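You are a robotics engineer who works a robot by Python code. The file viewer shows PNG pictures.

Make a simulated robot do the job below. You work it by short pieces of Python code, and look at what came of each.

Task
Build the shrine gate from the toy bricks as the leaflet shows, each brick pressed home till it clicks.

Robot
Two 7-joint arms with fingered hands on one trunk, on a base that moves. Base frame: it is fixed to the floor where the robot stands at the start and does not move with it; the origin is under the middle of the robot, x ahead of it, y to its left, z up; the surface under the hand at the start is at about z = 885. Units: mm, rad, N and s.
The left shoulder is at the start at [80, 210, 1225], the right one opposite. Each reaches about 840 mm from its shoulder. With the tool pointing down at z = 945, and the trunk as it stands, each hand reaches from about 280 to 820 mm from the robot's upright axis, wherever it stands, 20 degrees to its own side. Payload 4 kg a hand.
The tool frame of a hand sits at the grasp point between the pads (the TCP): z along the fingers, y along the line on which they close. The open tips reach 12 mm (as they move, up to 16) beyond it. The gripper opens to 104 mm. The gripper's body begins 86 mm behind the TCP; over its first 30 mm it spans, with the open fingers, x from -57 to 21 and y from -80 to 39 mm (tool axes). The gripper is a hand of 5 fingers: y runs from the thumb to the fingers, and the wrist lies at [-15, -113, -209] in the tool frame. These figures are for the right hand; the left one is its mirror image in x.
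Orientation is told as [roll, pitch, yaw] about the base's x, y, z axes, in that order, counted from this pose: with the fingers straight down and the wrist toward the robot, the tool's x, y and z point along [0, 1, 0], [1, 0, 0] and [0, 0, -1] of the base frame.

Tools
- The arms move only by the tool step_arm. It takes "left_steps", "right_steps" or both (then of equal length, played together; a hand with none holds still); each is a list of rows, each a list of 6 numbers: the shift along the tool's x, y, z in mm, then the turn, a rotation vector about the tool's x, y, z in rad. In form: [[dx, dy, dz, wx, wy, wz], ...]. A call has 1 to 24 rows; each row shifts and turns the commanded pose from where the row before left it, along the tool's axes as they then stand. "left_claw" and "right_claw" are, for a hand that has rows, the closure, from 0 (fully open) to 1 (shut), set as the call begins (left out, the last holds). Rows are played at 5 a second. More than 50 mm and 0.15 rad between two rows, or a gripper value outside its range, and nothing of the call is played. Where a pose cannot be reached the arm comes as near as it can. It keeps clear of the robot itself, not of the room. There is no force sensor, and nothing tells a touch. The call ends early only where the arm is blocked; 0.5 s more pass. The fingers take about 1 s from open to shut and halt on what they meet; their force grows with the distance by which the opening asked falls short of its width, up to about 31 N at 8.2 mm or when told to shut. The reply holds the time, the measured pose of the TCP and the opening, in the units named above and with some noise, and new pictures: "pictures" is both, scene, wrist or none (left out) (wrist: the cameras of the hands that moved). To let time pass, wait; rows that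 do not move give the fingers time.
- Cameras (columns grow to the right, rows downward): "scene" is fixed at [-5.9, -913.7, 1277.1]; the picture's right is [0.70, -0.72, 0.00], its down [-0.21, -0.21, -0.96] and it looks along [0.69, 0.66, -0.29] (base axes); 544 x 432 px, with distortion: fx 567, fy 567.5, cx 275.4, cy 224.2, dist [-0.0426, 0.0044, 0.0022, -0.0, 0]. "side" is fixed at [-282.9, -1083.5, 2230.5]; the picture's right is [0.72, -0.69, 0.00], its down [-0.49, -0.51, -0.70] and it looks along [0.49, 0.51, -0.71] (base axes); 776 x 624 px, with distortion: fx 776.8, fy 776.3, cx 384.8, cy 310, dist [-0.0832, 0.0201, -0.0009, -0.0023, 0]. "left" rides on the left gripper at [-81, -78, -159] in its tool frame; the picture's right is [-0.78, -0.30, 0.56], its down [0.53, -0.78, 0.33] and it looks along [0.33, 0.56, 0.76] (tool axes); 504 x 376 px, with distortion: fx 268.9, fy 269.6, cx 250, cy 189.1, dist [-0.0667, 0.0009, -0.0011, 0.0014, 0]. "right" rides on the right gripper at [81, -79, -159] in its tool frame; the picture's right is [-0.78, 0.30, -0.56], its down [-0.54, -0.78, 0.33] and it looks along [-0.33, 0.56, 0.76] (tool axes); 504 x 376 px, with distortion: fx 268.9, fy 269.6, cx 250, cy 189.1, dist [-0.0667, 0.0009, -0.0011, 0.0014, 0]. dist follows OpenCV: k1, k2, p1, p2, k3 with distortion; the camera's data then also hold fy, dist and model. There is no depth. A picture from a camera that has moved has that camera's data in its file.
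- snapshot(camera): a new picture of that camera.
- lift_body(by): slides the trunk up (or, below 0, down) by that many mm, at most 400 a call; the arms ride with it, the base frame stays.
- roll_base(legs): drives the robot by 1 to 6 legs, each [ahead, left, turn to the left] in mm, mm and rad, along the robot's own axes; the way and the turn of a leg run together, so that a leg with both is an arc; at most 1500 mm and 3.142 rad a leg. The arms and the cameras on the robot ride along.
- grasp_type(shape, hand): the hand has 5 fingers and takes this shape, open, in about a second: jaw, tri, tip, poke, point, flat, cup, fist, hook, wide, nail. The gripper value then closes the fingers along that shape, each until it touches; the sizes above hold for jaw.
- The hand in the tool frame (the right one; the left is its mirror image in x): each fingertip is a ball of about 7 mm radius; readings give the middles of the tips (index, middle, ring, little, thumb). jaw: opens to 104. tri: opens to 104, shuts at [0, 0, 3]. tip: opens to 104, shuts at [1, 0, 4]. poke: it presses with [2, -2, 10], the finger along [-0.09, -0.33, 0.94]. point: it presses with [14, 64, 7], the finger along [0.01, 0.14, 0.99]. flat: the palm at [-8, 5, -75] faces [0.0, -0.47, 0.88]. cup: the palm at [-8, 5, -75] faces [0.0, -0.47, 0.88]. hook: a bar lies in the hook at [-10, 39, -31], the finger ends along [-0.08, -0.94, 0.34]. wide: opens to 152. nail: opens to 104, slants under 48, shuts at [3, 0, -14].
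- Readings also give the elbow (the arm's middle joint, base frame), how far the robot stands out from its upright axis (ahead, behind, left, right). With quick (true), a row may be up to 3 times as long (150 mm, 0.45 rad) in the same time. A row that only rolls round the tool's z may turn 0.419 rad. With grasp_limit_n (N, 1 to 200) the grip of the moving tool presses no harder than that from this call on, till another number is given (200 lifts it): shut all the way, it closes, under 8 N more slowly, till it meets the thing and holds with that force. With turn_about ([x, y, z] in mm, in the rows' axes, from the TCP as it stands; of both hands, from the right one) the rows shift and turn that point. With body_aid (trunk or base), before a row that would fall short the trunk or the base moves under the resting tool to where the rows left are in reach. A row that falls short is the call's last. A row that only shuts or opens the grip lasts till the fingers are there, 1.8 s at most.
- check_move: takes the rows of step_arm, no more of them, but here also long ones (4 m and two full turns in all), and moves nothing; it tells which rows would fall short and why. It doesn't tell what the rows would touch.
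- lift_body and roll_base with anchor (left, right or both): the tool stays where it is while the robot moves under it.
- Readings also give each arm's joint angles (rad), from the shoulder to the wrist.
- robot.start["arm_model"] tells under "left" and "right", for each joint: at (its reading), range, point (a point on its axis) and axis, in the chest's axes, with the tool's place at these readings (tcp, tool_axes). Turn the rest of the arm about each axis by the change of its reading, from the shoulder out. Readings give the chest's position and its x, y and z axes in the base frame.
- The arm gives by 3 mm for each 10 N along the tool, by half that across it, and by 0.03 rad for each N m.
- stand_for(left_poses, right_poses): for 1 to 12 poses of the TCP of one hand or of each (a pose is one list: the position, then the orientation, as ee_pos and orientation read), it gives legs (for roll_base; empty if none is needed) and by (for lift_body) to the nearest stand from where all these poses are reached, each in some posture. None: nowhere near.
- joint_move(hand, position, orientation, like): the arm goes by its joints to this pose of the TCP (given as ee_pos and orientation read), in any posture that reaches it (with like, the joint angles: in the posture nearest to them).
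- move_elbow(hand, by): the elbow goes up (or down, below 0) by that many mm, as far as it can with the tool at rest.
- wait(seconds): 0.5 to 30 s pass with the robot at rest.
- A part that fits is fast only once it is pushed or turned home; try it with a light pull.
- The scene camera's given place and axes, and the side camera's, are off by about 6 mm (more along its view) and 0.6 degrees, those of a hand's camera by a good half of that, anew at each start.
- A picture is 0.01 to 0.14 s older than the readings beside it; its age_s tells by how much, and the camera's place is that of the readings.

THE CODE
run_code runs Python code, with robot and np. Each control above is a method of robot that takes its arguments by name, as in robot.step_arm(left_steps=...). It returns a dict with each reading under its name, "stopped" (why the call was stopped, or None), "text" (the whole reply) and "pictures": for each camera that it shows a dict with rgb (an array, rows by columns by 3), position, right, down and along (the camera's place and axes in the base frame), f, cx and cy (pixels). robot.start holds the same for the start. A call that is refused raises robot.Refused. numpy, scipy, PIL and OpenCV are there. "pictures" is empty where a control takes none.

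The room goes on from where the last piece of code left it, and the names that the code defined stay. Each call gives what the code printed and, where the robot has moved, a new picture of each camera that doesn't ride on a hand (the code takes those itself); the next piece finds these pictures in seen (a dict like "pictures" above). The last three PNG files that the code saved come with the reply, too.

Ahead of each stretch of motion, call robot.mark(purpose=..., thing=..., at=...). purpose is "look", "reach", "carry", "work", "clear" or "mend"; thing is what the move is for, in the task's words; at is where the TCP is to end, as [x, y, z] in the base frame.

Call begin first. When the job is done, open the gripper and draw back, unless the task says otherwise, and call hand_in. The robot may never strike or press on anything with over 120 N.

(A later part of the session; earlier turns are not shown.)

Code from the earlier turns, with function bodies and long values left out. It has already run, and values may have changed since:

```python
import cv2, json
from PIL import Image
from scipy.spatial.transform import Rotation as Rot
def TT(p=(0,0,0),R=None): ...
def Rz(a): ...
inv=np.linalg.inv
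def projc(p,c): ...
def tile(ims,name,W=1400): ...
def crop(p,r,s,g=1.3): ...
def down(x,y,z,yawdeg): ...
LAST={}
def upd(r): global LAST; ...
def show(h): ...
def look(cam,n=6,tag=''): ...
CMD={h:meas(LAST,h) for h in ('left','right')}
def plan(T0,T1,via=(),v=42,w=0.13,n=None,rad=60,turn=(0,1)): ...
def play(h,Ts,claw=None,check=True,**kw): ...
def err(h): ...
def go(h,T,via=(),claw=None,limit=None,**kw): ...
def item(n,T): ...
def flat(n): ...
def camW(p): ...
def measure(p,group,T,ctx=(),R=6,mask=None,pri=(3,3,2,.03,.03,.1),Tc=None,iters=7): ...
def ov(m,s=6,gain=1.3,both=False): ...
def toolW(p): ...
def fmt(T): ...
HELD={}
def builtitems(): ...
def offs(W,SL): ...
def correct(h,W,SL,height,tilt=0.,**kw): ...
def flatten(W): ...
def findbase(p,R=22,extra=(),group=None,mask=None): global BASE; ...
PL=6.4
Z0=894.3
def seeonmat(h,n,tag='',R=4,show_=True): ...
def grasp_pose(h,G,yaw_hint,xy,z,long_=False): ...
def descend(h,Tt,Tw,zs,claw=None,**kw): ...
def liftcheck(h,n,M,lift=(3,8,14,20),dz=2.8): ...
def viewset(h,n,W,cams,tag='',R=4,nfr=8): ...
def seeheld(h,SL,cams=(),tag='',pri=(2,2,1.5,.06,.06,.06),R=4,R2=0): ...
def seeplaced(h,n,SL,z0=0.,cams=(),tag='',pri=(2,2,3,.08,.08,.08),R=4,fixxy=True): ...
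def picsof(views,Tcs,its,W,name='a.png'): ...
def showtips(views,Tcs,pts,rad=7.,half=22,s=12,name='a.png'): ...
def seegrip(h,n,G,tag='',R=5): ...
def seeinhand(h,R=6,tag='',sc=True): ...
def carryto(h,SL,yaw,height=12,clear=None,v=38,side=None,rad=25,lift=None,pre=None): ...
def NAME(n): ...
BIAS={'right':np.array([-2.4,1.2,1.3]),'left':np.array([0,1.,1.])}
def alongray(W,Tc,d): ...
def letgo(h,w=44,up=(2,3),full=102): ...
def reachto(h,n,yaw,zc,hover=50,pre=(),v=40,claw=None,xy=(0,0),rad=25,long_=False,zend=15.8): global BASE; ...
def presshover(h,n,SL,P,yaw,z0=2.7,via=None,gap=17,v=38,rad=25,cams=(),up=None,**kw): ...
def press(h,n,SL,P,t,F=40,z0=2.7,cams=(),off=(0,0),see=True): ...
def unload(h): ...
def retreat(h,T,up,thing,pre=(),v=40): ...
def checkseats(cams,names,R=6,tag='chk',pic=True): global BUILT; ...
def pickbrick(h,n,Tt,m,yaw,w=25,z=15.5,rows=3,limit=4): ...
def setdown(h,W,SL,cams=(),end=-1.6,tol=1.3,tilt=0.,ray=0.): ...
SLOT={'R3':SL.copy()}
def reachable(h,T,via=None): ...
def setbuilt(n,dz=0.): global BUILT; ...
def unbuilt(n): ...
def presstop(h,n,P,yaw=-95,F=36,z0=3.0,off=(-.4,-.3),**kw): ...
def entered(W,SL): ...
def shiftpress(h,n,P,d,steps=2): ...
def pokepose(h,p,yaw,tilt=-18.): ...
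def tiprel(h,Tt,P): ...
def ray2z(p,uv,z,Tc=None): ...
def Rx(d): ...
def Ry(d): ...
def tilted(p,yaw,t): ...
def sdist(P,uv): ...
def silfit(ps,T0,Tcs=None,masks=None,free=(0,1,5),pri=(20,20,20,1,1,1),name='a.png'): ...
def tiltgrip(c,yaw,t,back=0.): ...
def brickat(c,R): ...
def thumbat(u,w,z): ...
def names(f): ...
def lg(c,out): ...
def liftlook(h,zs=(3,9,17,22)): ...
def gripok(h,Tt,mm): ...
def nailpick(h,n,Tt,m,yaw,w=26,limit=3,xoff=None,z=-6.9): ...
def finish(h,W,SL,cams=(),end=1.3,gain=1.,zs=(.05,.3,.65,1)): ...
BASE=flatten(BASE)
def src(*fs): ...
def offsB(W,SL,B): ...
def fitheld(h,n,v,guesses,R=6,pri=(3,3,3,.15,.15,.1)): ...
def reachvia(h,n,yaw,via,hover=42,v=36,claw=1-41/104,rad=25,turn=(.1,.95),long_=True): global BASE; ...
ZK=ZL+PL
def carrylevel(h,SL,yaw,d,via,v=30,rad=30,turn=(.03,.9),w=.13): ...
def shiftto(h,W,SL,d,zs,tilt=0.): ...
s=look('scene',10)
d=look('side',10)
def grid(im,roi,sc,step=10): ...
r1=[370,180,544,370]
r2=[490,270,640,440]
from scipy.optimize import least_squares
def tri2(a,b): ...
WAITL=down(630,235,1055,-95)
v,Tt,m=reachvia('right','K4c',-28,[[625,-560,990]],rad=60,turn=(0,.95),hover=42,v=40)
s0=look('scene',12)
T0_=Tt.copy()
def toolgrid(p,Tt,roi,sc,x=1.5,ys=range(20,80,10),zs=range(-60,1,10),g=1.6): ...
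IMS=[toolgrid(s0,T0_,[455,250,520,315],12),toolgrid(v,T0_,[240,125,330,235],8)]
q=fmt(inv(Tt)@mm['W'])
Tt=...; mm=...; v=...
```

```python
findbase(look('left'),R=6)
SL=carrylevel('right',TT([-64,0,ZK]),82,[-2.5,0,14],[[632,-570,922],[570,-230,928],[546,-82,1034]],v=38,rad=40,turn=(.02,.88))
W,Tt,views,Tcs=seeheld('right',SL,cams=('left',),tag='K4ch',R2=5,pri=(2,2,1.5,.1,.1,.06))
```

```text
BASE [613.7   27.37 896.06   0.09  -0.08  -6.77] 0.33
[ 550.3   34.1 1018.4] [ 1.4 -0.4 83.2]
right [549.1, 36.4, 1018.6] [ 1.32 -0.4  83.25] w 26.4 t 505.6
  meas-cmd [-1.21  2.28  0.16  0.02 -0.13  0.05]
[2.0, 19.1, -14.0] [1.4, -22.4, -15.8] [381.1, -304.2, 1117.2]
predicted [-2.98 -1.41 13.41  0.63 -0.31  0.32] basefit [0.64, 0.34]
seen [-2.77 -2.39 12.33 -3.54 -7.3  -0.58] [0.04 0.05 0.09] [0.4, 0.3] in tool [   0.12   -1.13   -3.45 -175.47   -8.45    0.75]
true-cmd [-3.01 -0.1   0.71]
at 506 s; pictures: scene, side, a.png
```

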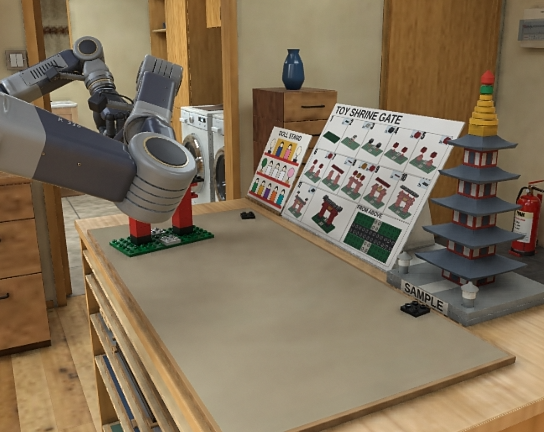

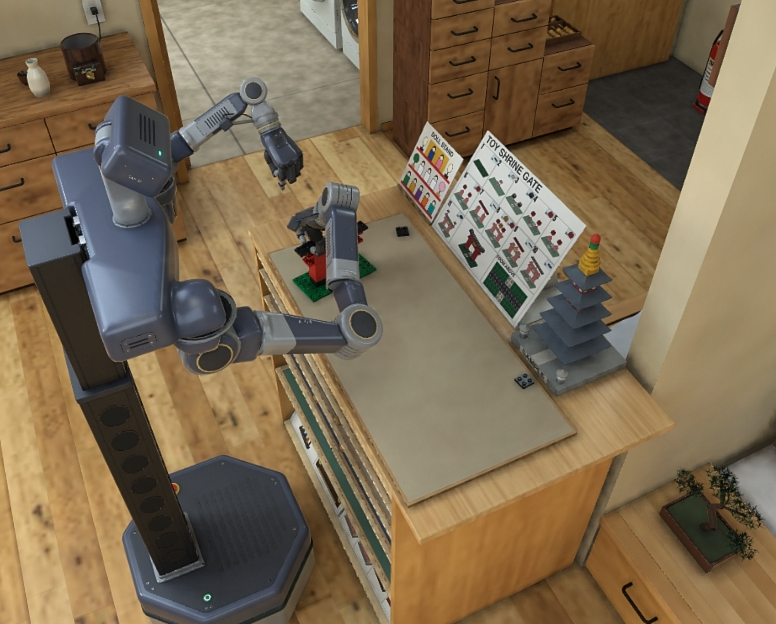

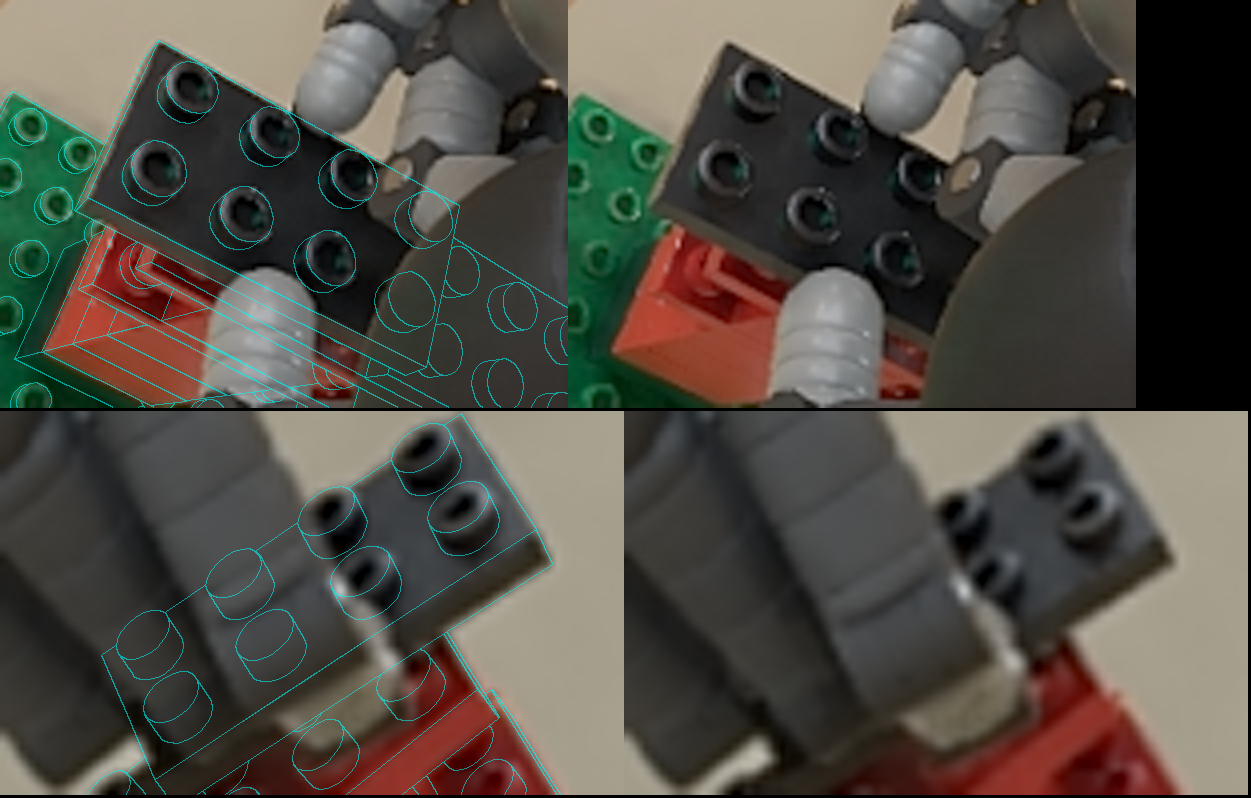

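```python
def levelto(h,W,SL,d,tilt=1.,fr=((.3,.85),(.75,.4),(1,0))):
    Tn=correct(h,W,TT([d[0],d[1],0])@SL,d[2],tilt); dz=offs(W,SL)[2]-d[2]; C=CMD[h]
    rv=Rot.from_matrix(C[:3,:3].T@Tn[:3,:3]).as_rotvec(); Pn=Tn[:3,3]+[0,0,dz]
    Ts=[TT(C[:3,3]+(Pn-C[:3,3])*a-[0,0,dz*(1-z)],C[:3,:3]@Rot.from_rotvec(rv*a).as_matrix()) for a,z in fr]
    r=play(h,Ts); show(h); print(r[h+'_fingertips'][0],r[h+'_fingertips'][4],err(h)); return r
levelto('right',W,SL,[-1.4,0,7.8])
W,Tt,views,Tcs=seeheld('right',SL,cams=('left',),tag='K4ch2',R2=3,pri=(2,2,1.5,.1,.1,.06))
```

```text
right [549.8, 37.9, 1013.5] [ 8.82 -4.13 83.65] w 25.6 t 506.7
[1.8, 19.7, -13.1] [1.4, -22.4, -15.8] [-1.63  1.19 -0.17  0.16  0.09 -0.07]
predicted [-1.42  0.37  7.08 -0.09  0.18 -0.09] basefit [0.56, 0.34]
seen [-1.09  0.73  6.38  1.43 -3.   -0.51] [0.03 0.05 0.07] [0.39, 0.23] in tool [  -0.31   -0.83   -2.77 -177.01  -11.66    0.93]
true-cmd [-2.89  0.16  0.34]
at 507 s; pictures: scene, side, a.png
```

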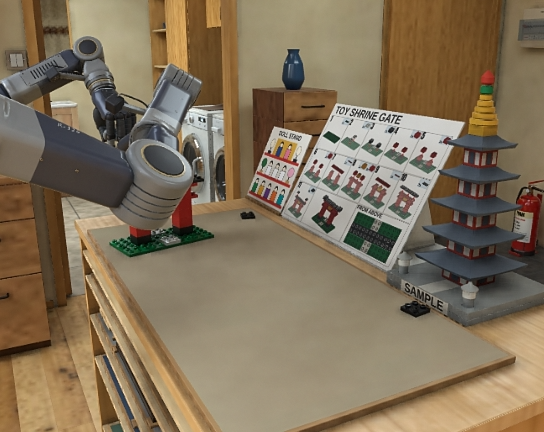

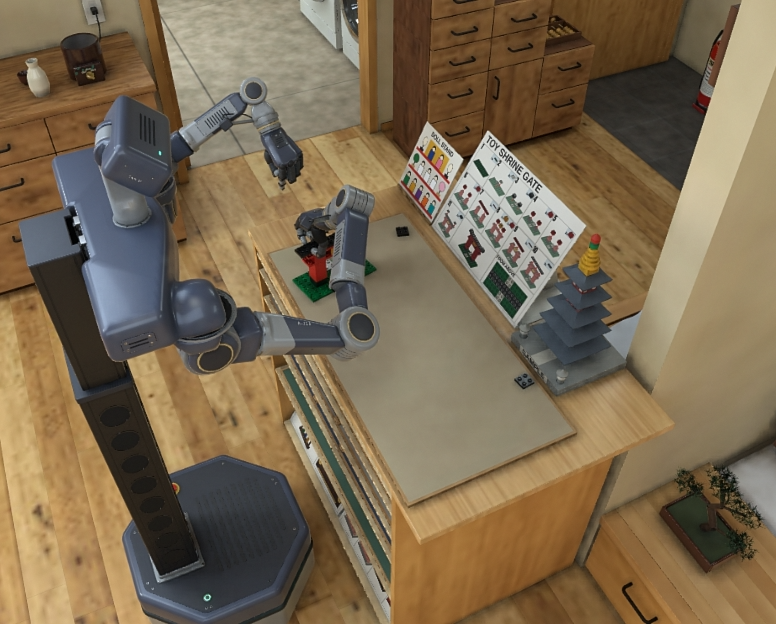

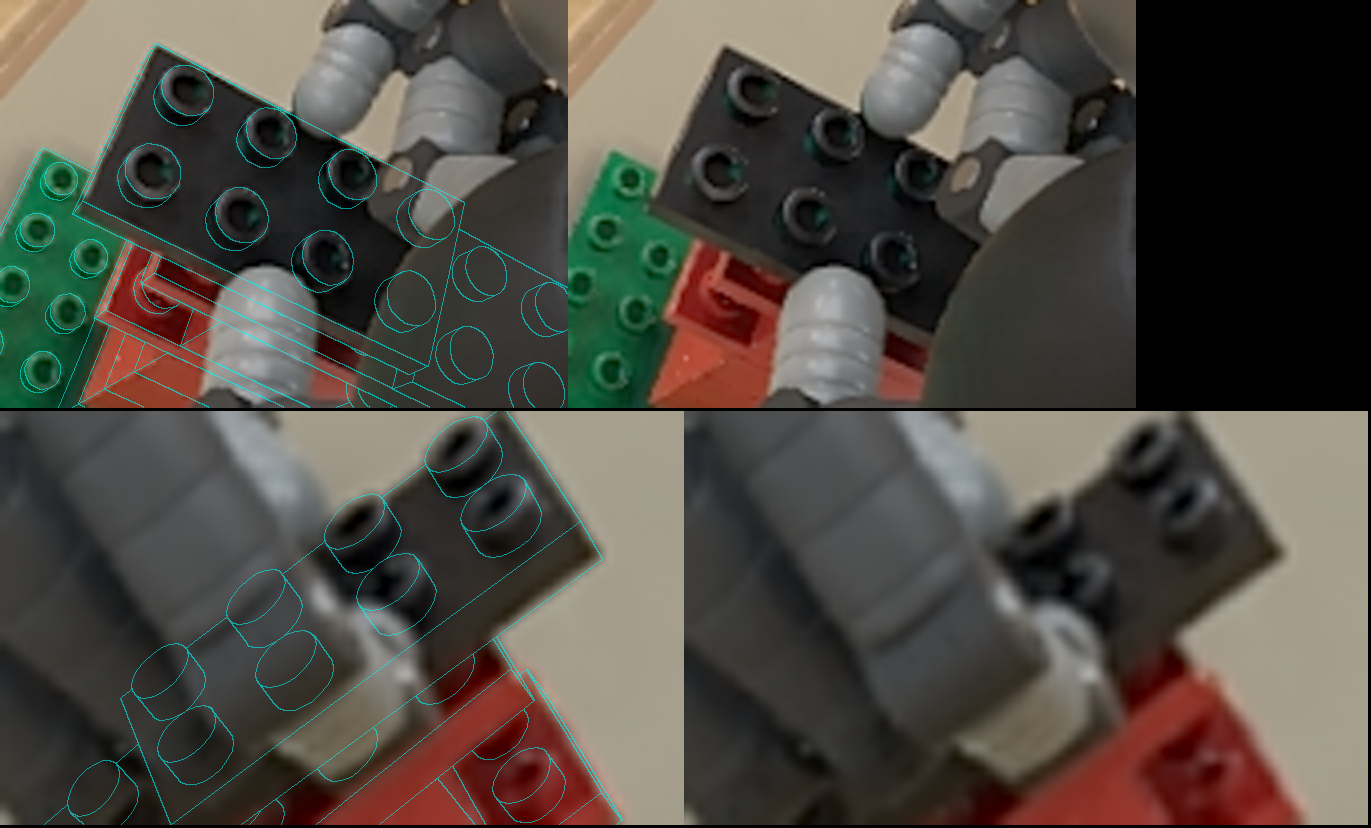

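```python
h='right'; o=offs(W,SL); C=CMD[h]; Rb=BASE[:3,:3]
pts=[(.15,-.4,-.5),(.3,-.7,-1.8),(.8,-.7,-2.9),(1.3,-.7,-3.9),(1.3,-.7,-4.9)]
Rc=Rz(np.radians(.5))
r=play(h,[TT(C[:3,3]+Rb@np.array(p),Rc@C[:3,:3]) for p in pts]); show(h); print(r[h+'_fingertips'][0],r[h+'_fingertips'][4],err(h))
W,Tt,views,Tcs=seeplaced(h,'K4c',SL,z0=3.3,cams=('left',),tag='K4cset'); print('in tool',fmt(inv(Tt)@W))
SLOT['K4c']=SL.copy(); ok=entered(W,SL)
```

```text
right [550.6, 36.9, 1011.1] [ 8.82 -4.13 84.05] w 26.3 t 508.2
[2.1, 19.9, -13.6] [2.1, -20.0, -14.2] [-2.03  1.04  2.33  0.16  0.09 -0.17]
seen [-0.03  0.12  3.26  0.28 -0.03  1.75] [0.04 0.05 0.09] [0.37, 0.24] basefit [0.57, 0.34]
   right [ 3.23 -0.47 -1.83] 0.07 [0.39]
   left [3.24 1.43 1.25] 0.12 [0.23]
true-cmd [-2.97 -0.01  1.09]
in tool [   0.01   -0.48   -3.74 -175.64   -8.49   -0.71]
NOT ENTERED
at 508 s; pictures: scene, side, a.png
```

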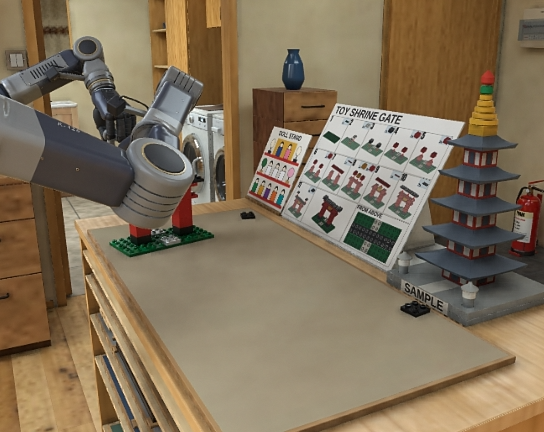

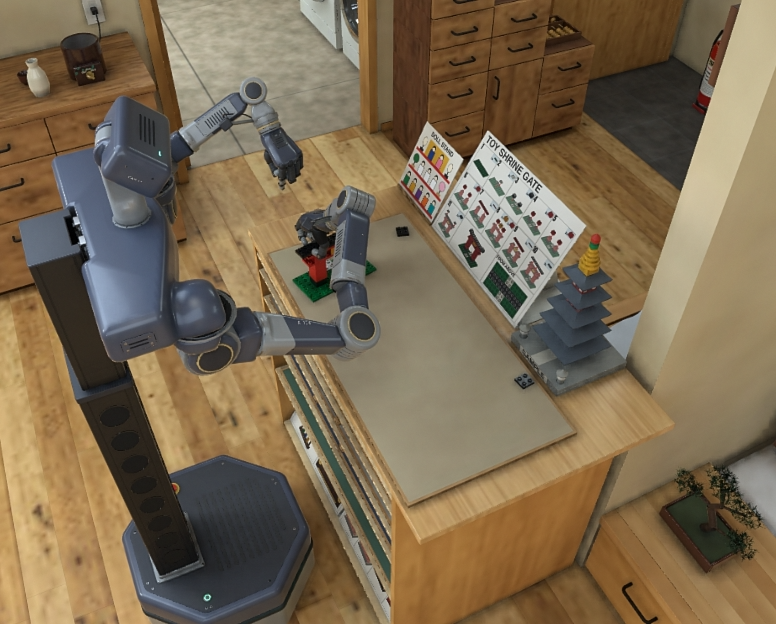

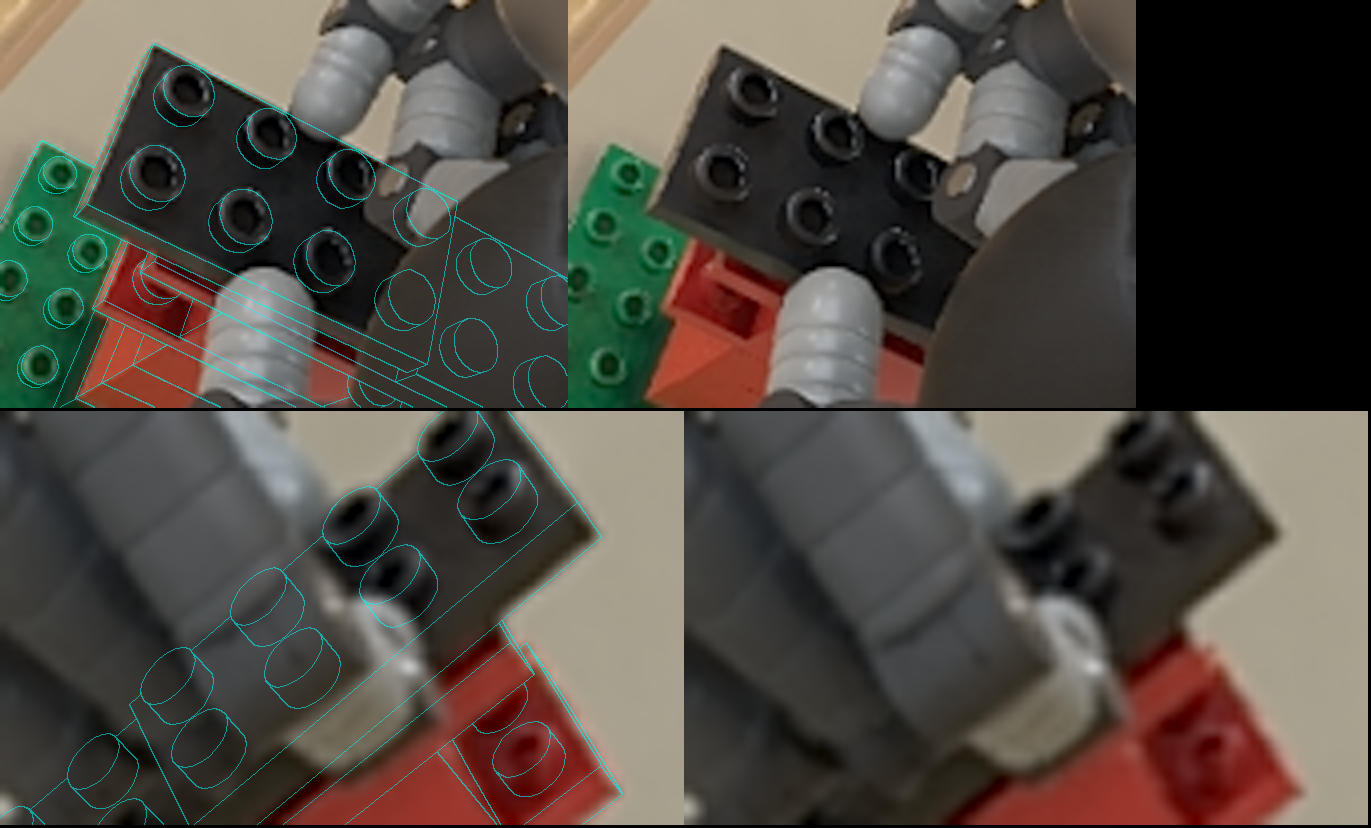

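```python
letgo('right',w=42,up=(1.5,2,2),full=104); setbuilt('K4c',3.3)
h='right'; C=CMD[h]
T=grasp_pose(h,flat('K2b'),-12,(0,12),Z0+48); T[:3,3]-=BIAS[h]; print(fmt(flat('K2b')),T[:3,3])
robot.mark(purpose='reach',thing=NAME('K2b'),at=[float(T[0,3]),float(T[1,3]),float(Z0+11.5)])
Ts=plan(C,T,via=[[C[0,3],C[1,3],1048],[562,-70,1044],[655,-480,975]],rad=25,v=40,turn=(.08,.93))
k=next(i for i,a in enumerate(Ts) if a[1,3]<-120)
r=play(h,Ts,claw=None) if False else None
rows=len(Ts); print(rows,k)
r=go(h,T,via=[[C[0,3],C[1,3],1052],[562,-70,1050],[655,-480,975]],rad=25,v=40,turn=(.08,.93),claw=1-64/104); print(r['right_fingertips'],r['right_elbow'])
v,Tt,m=seeonmat(h,'K2b',tag='preK2b'); BASE=flatten(BASE)
s0=look('scene',12)
tile([ov(m,8,both=True),crop(v,[0,0,504,376],2),crop(s0,[380,200,520,340],6)],'b.png')
vs=checkseats(['left'],['K4c','K4b'],R=8)
```

```text
right [551.1, 36.7, 1011.3] [ 8.77 -3.95 84.22] w 44.9 t 509.3
[ 688.11 -520.85  895.05    0.      0.    -11.51] [ 678.75295334 -519.65944091  941.74800483]
18 5
right [676.9, -519.4, 942.8] [ -0.17   0.   -11.52] w 64.3 t 514.0
  meas-cmd [-1.85  0.26  1.05 -0.17  0.03 -0.01]
[[0.3, 38.5, -2.1], [-9.8, -4.3, -47.3], [-24.8, -7.2, -55.9], [-36.0, -7.5, -62.0], [-0.1, -39.7, -1.9]] [272.6, -438.9, 1105.0]
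K2b [ 688.22 -520.92  895.06    0.01   -0.03  -11.48] 0.42 in tool [  -0.01   10.89   48.8  -179.88    0.1    89.89] true-cmd [-1.13  1.02  2.13] [('K2b', 1.3)]
BASE [614.91  36.35 895.43  -0.09   0.06 -10.56] 0.32
   left K4c [0.13 1.08 0.28] 0.04 [0.2]
   left K4b [-0.2  1.1 -0.1] 0.05 [0.24]
at 514 s; pictures: scene, side, a.png
```

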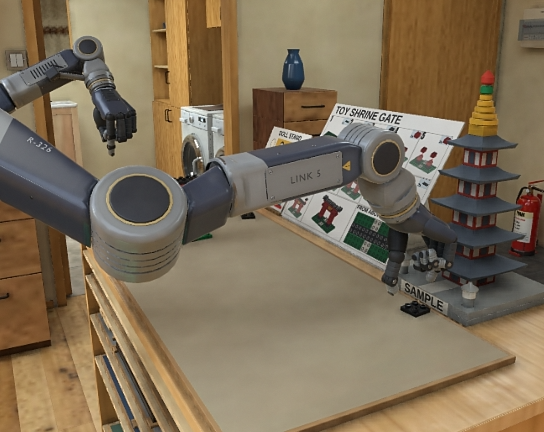

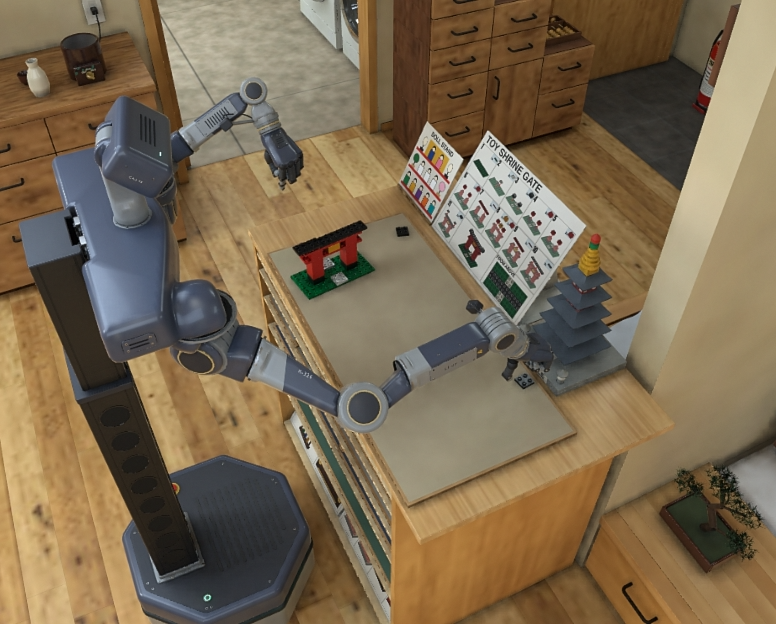

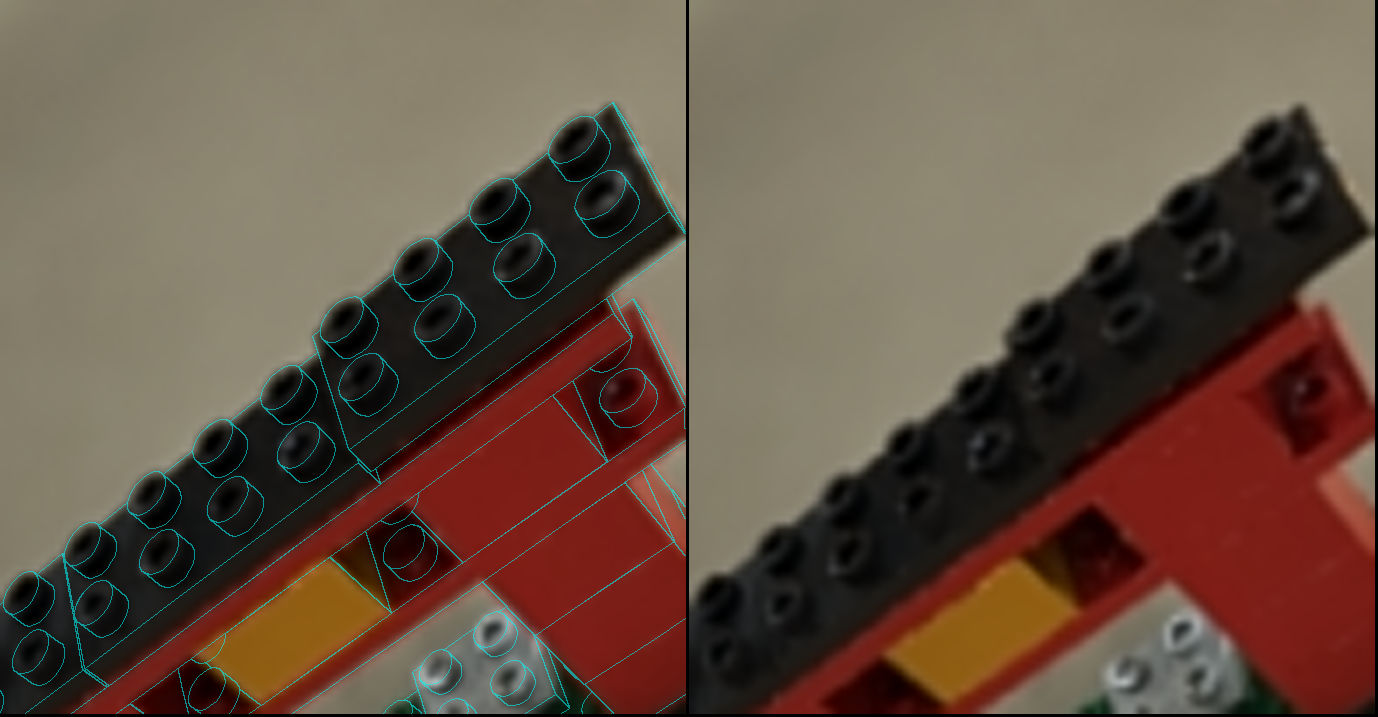

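```python
VK2=(v,Tt,m)
unbuilt('K4c'); P=[-56,0,ZK+PL+4.0]
W,Tt,t,views,Tcs=presshover('left','K4c',SLOT['K4c'],P,-99,z0=3.3,v=36,rad=25,cams=())
o=offs(W,SLOT['K4c'])
if np.hypot(*t[:2])<4.5 and 13<t[2]<28 and np.hypot(o[0],o[1])<1.8 and o[2]<4.6:
    W,Tt,t,views,Tcs=press('left','K4c',SLOT['K4c'],P,t,F=50,z0=3.3,off=(0.6,1.6),cams=())
```

```text
left [564.6, 49.4, 1044.0] [ -0.17 -18.05 -99.29] w 0.1 t 516.7
  meas-cmd [ 0.98  1.89  1.77 -0.02  0.17 -0.35]
[-2.0, 0.6, 2.7] [402.9, 392.9, 1063.2]
seen [ 0.75 -1.89  1.19  0.57 -0.24  0.38] [0.08 0.16 0.17] [0.28] basefit [0.4]
   left [ 3.28  1.1  -0.05] 0.04 [0.31]
true-cmd [-0.17 -0.65  1.07]
tip rel [ 1.63 -0.36 19.86]
at 517 s; pictures: scene, side, a.png
```

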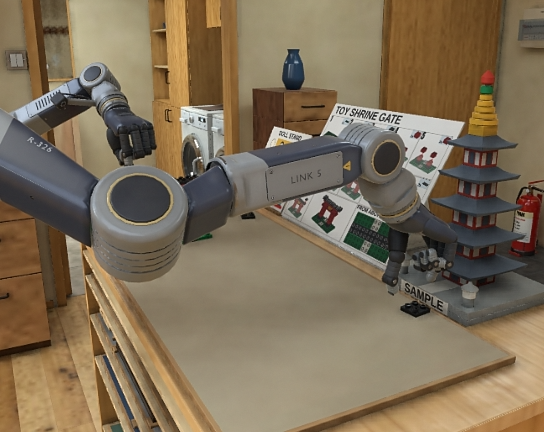

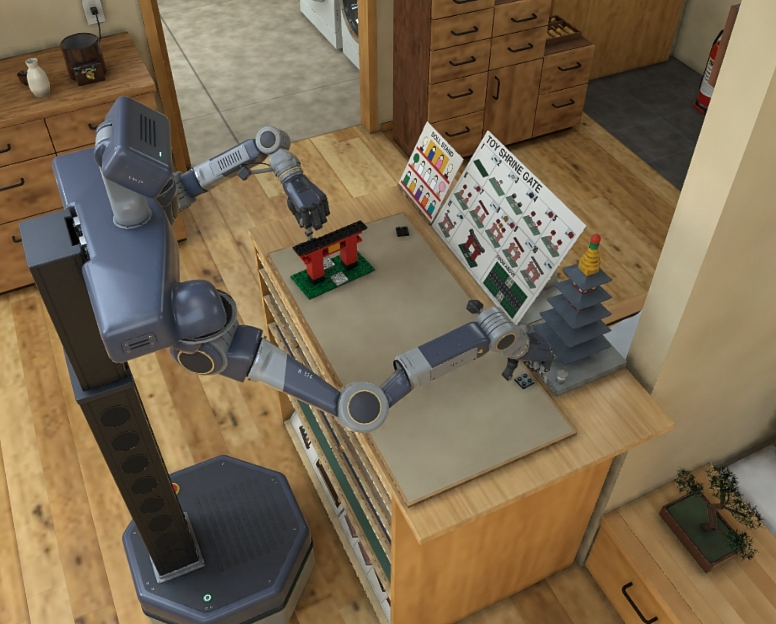

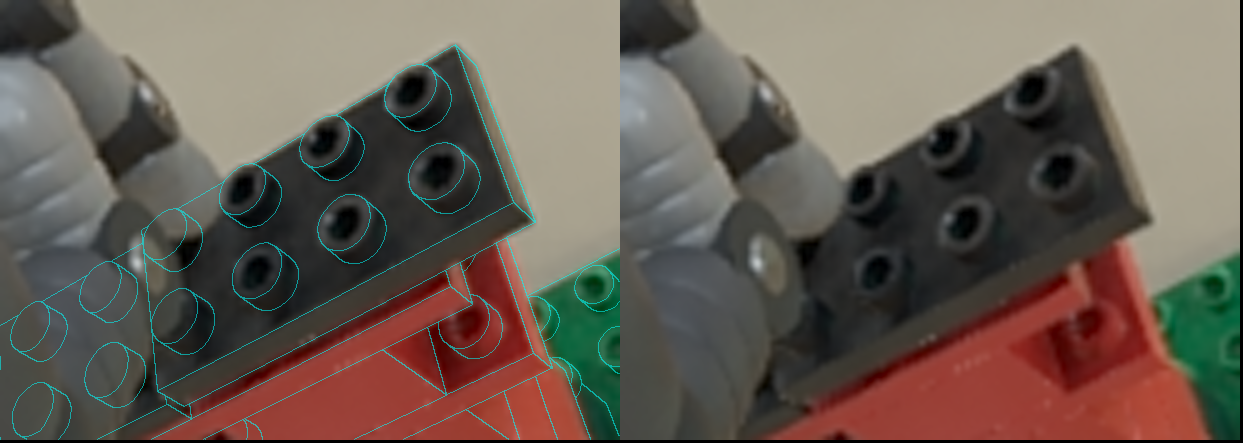

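```python
W,Tt,t,views,Tcs=press('left','K4c',SLOT['K4c'],P,t,F=50,z0=3.3,off=(0.6,1.6),cams=())
```

```text
left [562.0, 47.9, 1027.2] [  0.4  -18.74 -99.18] w 0.1 t 518.9
  meas-cmd [-0.62  0.45 17.12 -0.79 -0.26 -0.05]
seen [ 0.9  -1.55 -1.55  0.48 -0.22  0.41] [0.05 0.03 0.02] [0.28] basefit [0.39]
   left [-0.03  0.6   0.27] 0.03 [0.32]
true-cmd [-0.26 -0.78 16.62]
tip rel [ 0.6  -0.78  3.28]
at 519 s; pictures: scene, side, a.png
```

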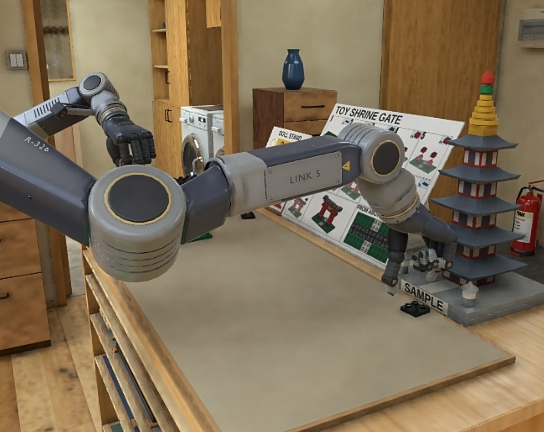

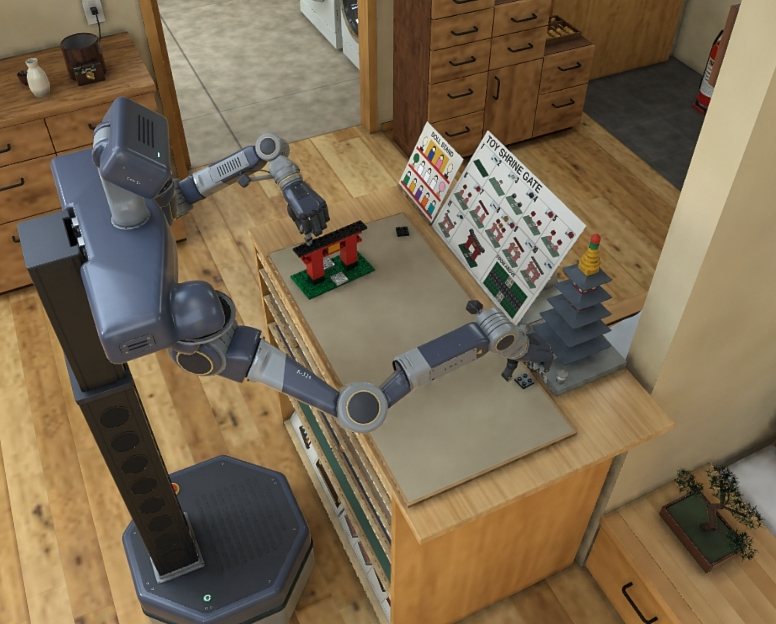

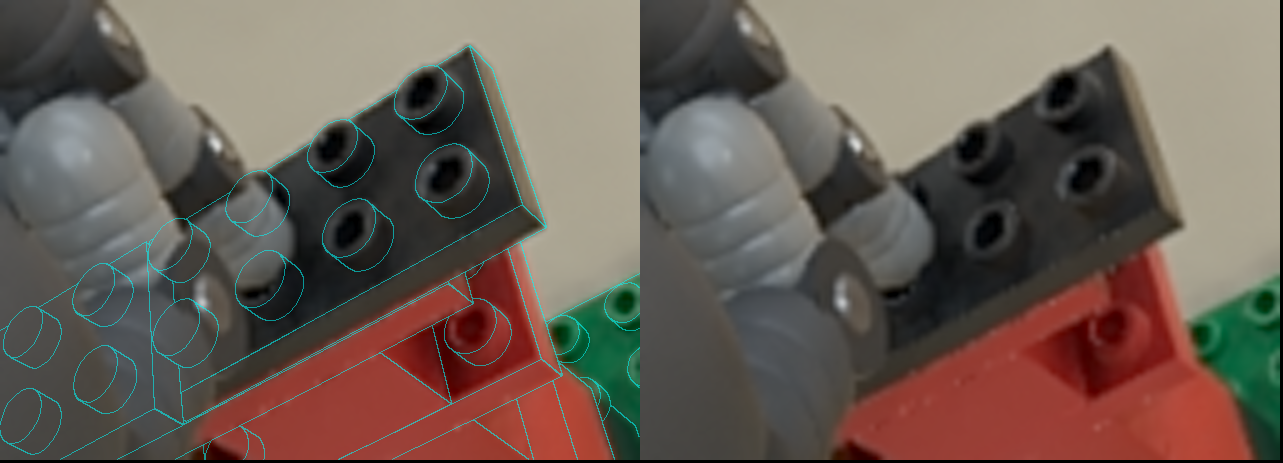

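```python
setbuilt('K4c')
WAITL=down(655,245,1058,-97)
r=retreat('left',WAITL,1054,NAME('K4c'),v=36)
vs=checkseats(['left'],['K4a','K4b','K4c','L1'],R=8)
h='right'; v,Tt,m=seeonmat(h,'K2b',tag='preK2b'); BASE=flatten(BASE)
s0=look('scene',12)
tile([toolgrid(v,Tt,[170,110,330,260],6,x=.3,zs=range(-60,11,10)),toolgrid(s0,Tt,[380,220,480,325],9,x=.3,zs=range(-60,11,10))],'c.png')
```

```text
left [654.5, 245.5, 1059.3] [ -0.11  -0.11 -97.06] w 0.1 t 522.9
[413.0, 429.8, 1148.1]
BASE [614.49  35.64 894.32   0.26  -0.19 -10.57] 0.31
   left K4a [-0.05  1.11 -0.02] 0.05 [0.22]
   left K4b [-0.09  1.1  -0.05] 0.03 [0.2]
   left K4c [0.05 0.71 0.03] 0.03 [0.2]
   left L1 [ 0.99 -3.42  0.04] 0.15 [0.3]
K2b [ 688.26 -520.92  895.06    0.02   -0.02  -11.59] 0.43 in tool [  -0.72   10.06   48.87 -179.83    0.08   90.06] true-cmd [-0.13  1.57  2.18] [('K2b', 1.8)]
at 523 s; pictures: scene, side, a.png, c.png
```

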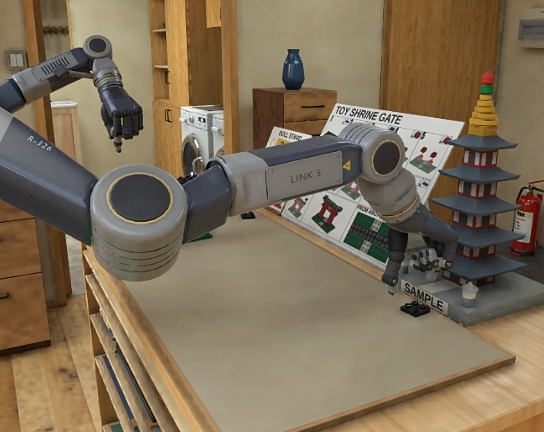

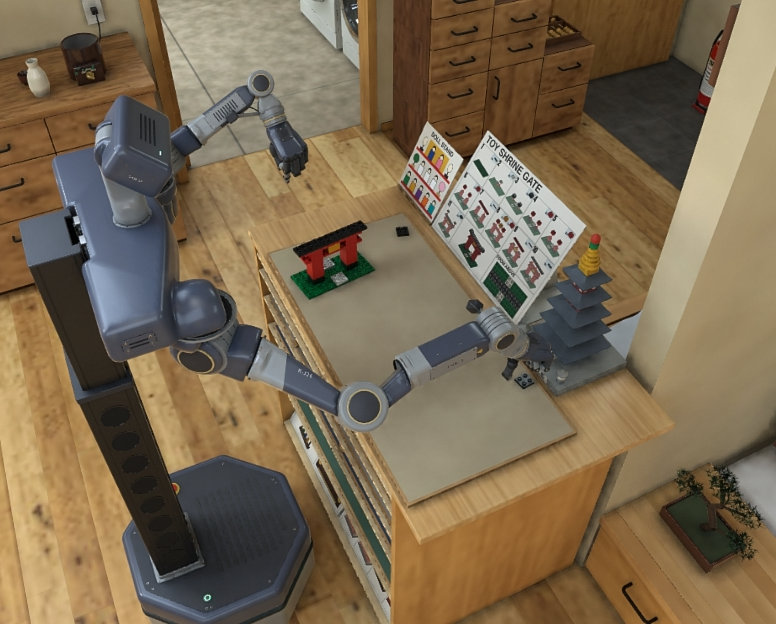

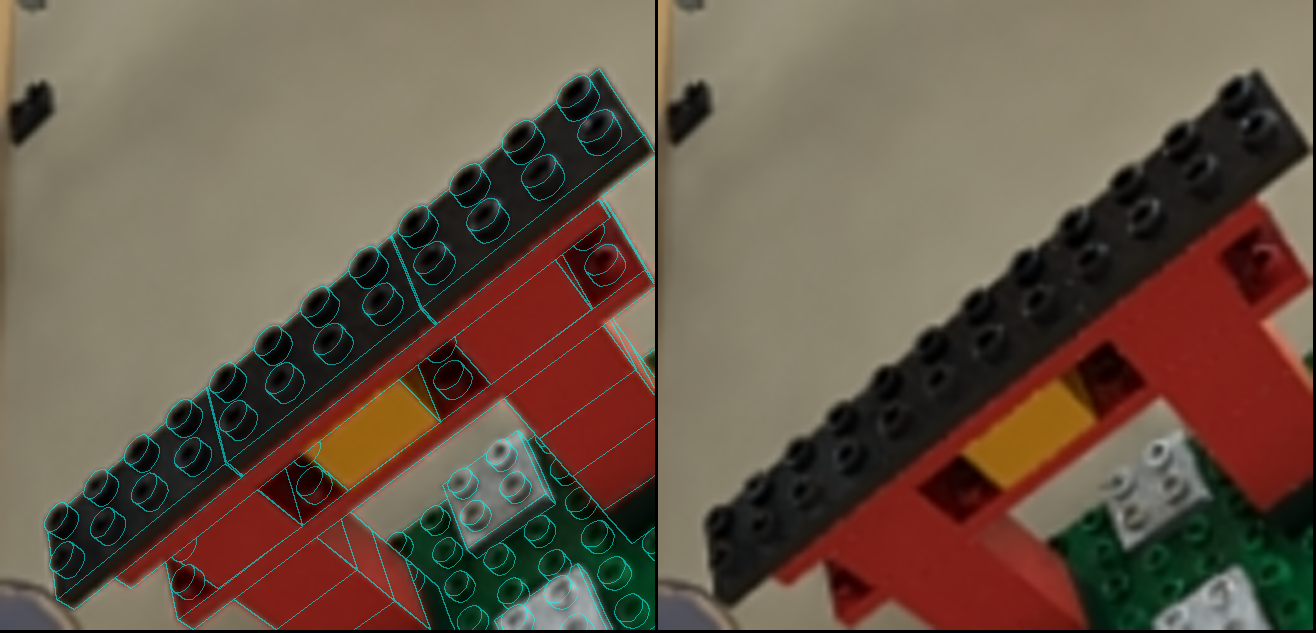

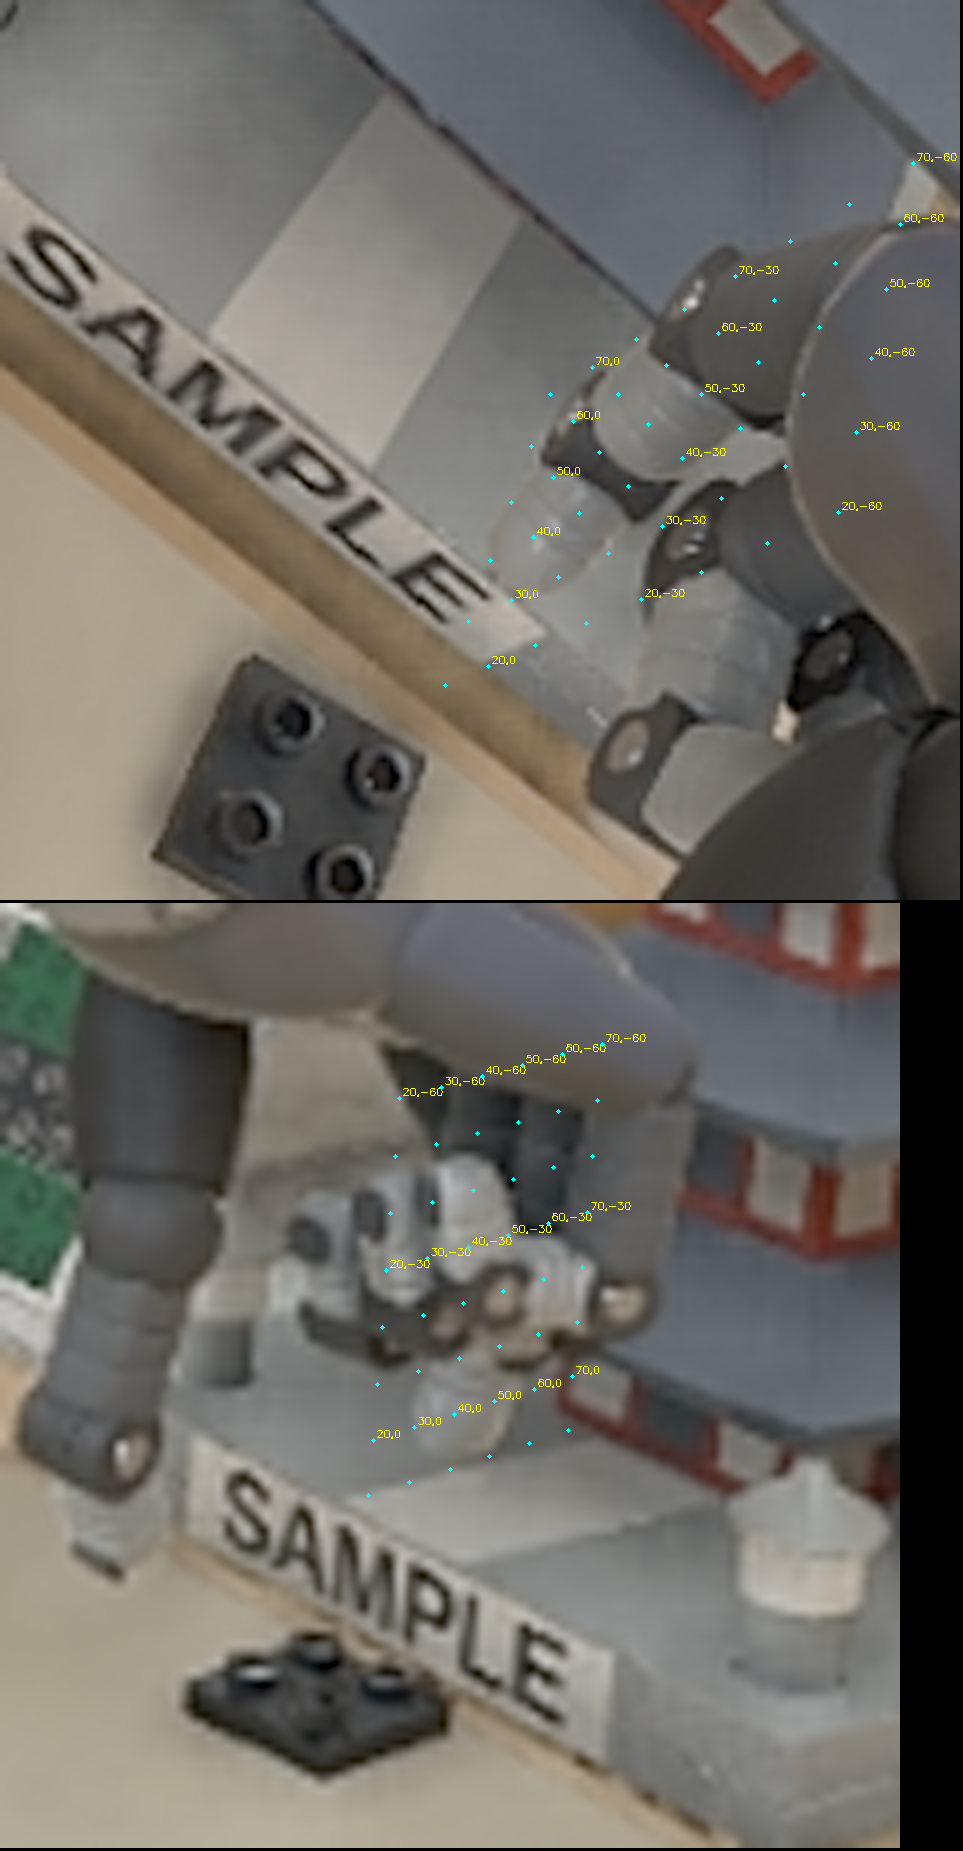

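```python
def onplane(p,px,z):
    Tc=camW(p); f=lambda X:projc(p,(inv(Tc)@np.r_[X,z,1])[:3])-px
    return np.r_[least_squares(f,[700,-520]).x,z]
cp=lambda a:np.array([170+a[0]/6-.5,110+a[1]/6-.5])
Gi=inv(m['W'])
for z in(903,907,910):
    print(z,[(Gi@np.r_[onplane(v,cp(a),z),1])[:3].round(1) for a in((0,170),(370,470),(545,622))])
print('foot',[(Gi@np.r_[onplane(v,cp(a),885),1])[:3].round(1) for a in((0,280),(300,535),(585,770))])
print('mat edge',[(Gi@np.r_[onplane(v,cp(a),895),1])[:3].round(1) for a in((0,345),(300,610),(560,835))])
print('roof1',[(Gi@np.r_[onplane(v,cp(a),942),1])[:3].round(1) for a in((310,0),(520,205),(660,320))])
```

```text
903 [array([59.2, 81.6,  7.9]), array([52.1, 11.3,  7.9]), array([ 46.6, -26.4,   7.9])]
907 [array([56.4, 81.6, 11.9]), array([49.4, 12.7, 11.9]), array([ 44. , -24.3,  11.9])]
910 [array([54.2, 81.6, 14.9]), array([47.3, 13.8, 14.9]), array([ 42. , -22.6,  14.9])]
foot [array([ 55. ,  72.5, -10.1]), array([ 46. ,  11.6, -10.1]), array([ 37.4, -52.7, -10. ])]
mat edge [array([39.4, 68. , -0.1]), array([29. , 10. , -0.1]), array([ 19.4, -45.5,  -0. ])]
roof1 [array([85.4, 60.6, 46.9]), array([78.6, 20. , 46.9]), array([77.5, -7.8, 46.9])]
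at 523 s; pictures: none, as the robot has not moved
```

```python
h='right'
Tw=grasp_pose(h,m['W'],-12,(0.3,19),Z0+27); dz=Tt[2,3]-Tw[2,3]
robot.mark(purpose='reach',thing=NAME('K2b'),at=[float(Tw[0,3]),float(Tw[1,3]),float(Z0+10)])
r=descend(h,Tt,Tw,(dz*.8,dz*.45,dz*.15,0),claw=1-76/104)
v,Tt,m=seeonmat(h,'K2b',tag='preK2b2'); BASE=flatten(BASE)
f=np.array(LAST['right_fingertips']); print(f[0],f[4],LAST['right_grip_width'])
tip=f[0]; q=(inv(Tt)@m['W'])[:3,3]; print('tip behind plate centre by',tip[1]-q[1])
Image.fromarray(toolgrid(v,Tt,[170,110,330,260],6,x=.3,zs=range(-60,11,10))).save('c.png')
```

```text
right [668.2, -517.1, 919.5] [ -0.17   0.   -11.52] w 75.1 t 524.1
K2b [ 688.25 -521.01  895.06   -0.     -0.01  -11.58] 0.44 in tool [  -0.78   19.73   27.66 -179.95    0.04   90.09] true-cmd [-0.63  2.67  2.85] [('K2b', 1.3)]
[ 0.3 45.4  4.2] [  0.  -46.2   2.9] 75.1
tip behind plate centre by 25.666815158818757
at 524 s; pictures: scene, side, c.png
```

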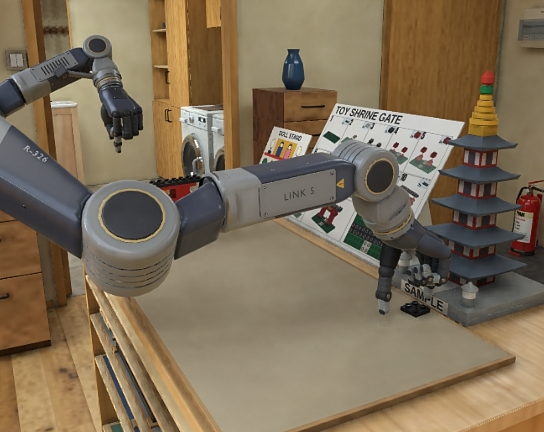

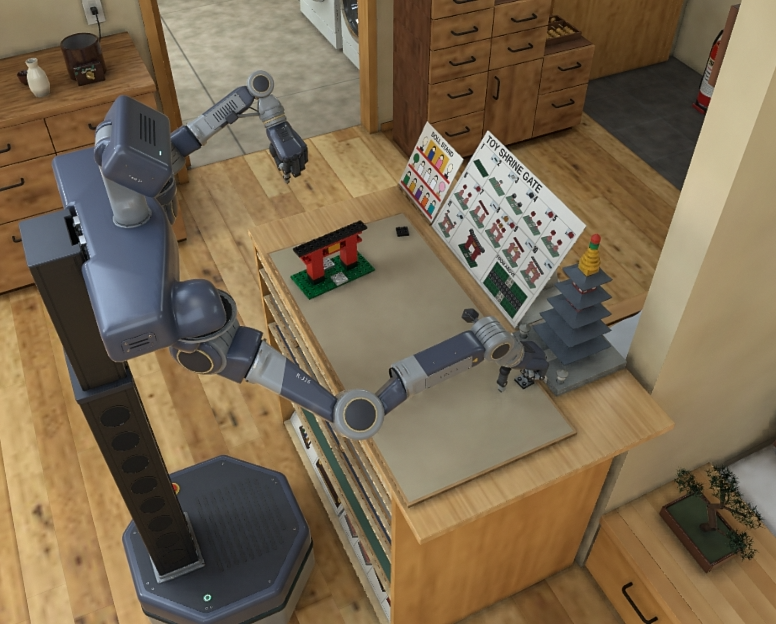

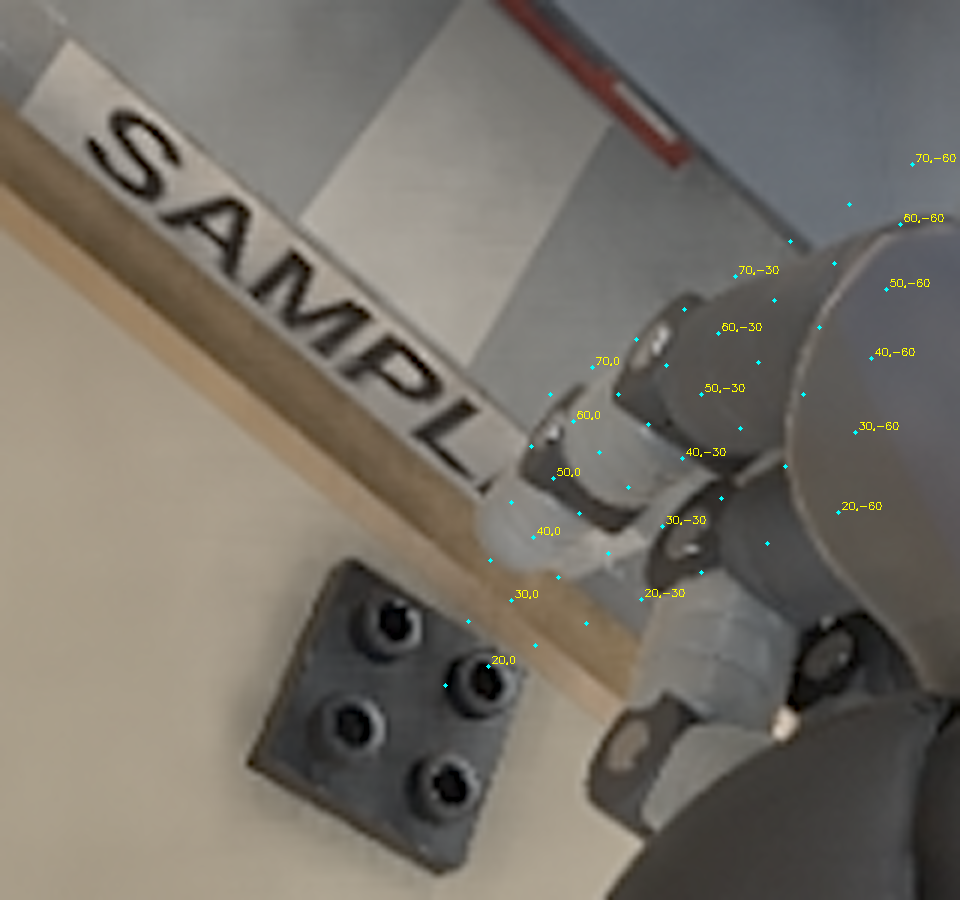

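```python
h='right'
Tw=grasp_pose(h,m['W'],-12,(0.3,19.0),Z0+13.2); C=CMD[h]; P0=C[:3,3]+Tw[:3,3]-Tt[:3,3]; dz=Tt[2,3]-Tw[2,3]; yv=C[:3,1]
robot.mark(purpose='work',thing='draw the %s clear of the plinth'%NAME('K2b'),at=[float(x) for x in P0-yv*30])
pts=[P0+[0,0,dz*.7],P0+[0,0,dz*.25],P0+[0,0,.3]]+[P0-yv*a for a in(1.5,6,12,18,24,28.5,30)]
r=play(h,[TT(p,C[:3,:3]) for p in pts]); show(h); print(r['right_fingertips'][0],err(h))
G=TT(-yv*26)@m['W']
v=look(h,8,tag='rakeK2b'); Tt=toolW(v)
m=measure(v,[item('K2b',np.eye(4))],G,R=8,pri=(4,4,.05,.002,.002,.25),iters=15); print(fmt(m['W']),m['rms'],fmt(inv(Tt)@m['W']))
tile([ov(m,8,both=True),crop(v,[120,80,380,300],3)],'a.png')
```

```text
right [639.2, -513.6, 906.0] [ -0.17   0.   -11.52] w 75.1 t 526.4
[0.3, 45.4, 4.2] [-1.62  0.54  0.63 -0.3   0.12  0.05]
[ 663.37 -515.05  895.02   -0.01   -0.04  -15.57] 0.5590319601397258 [   2.4    22.73   12.51 -179.97   -0.09   94.11]
at 526 s; pictures: scene, side, a.png
```

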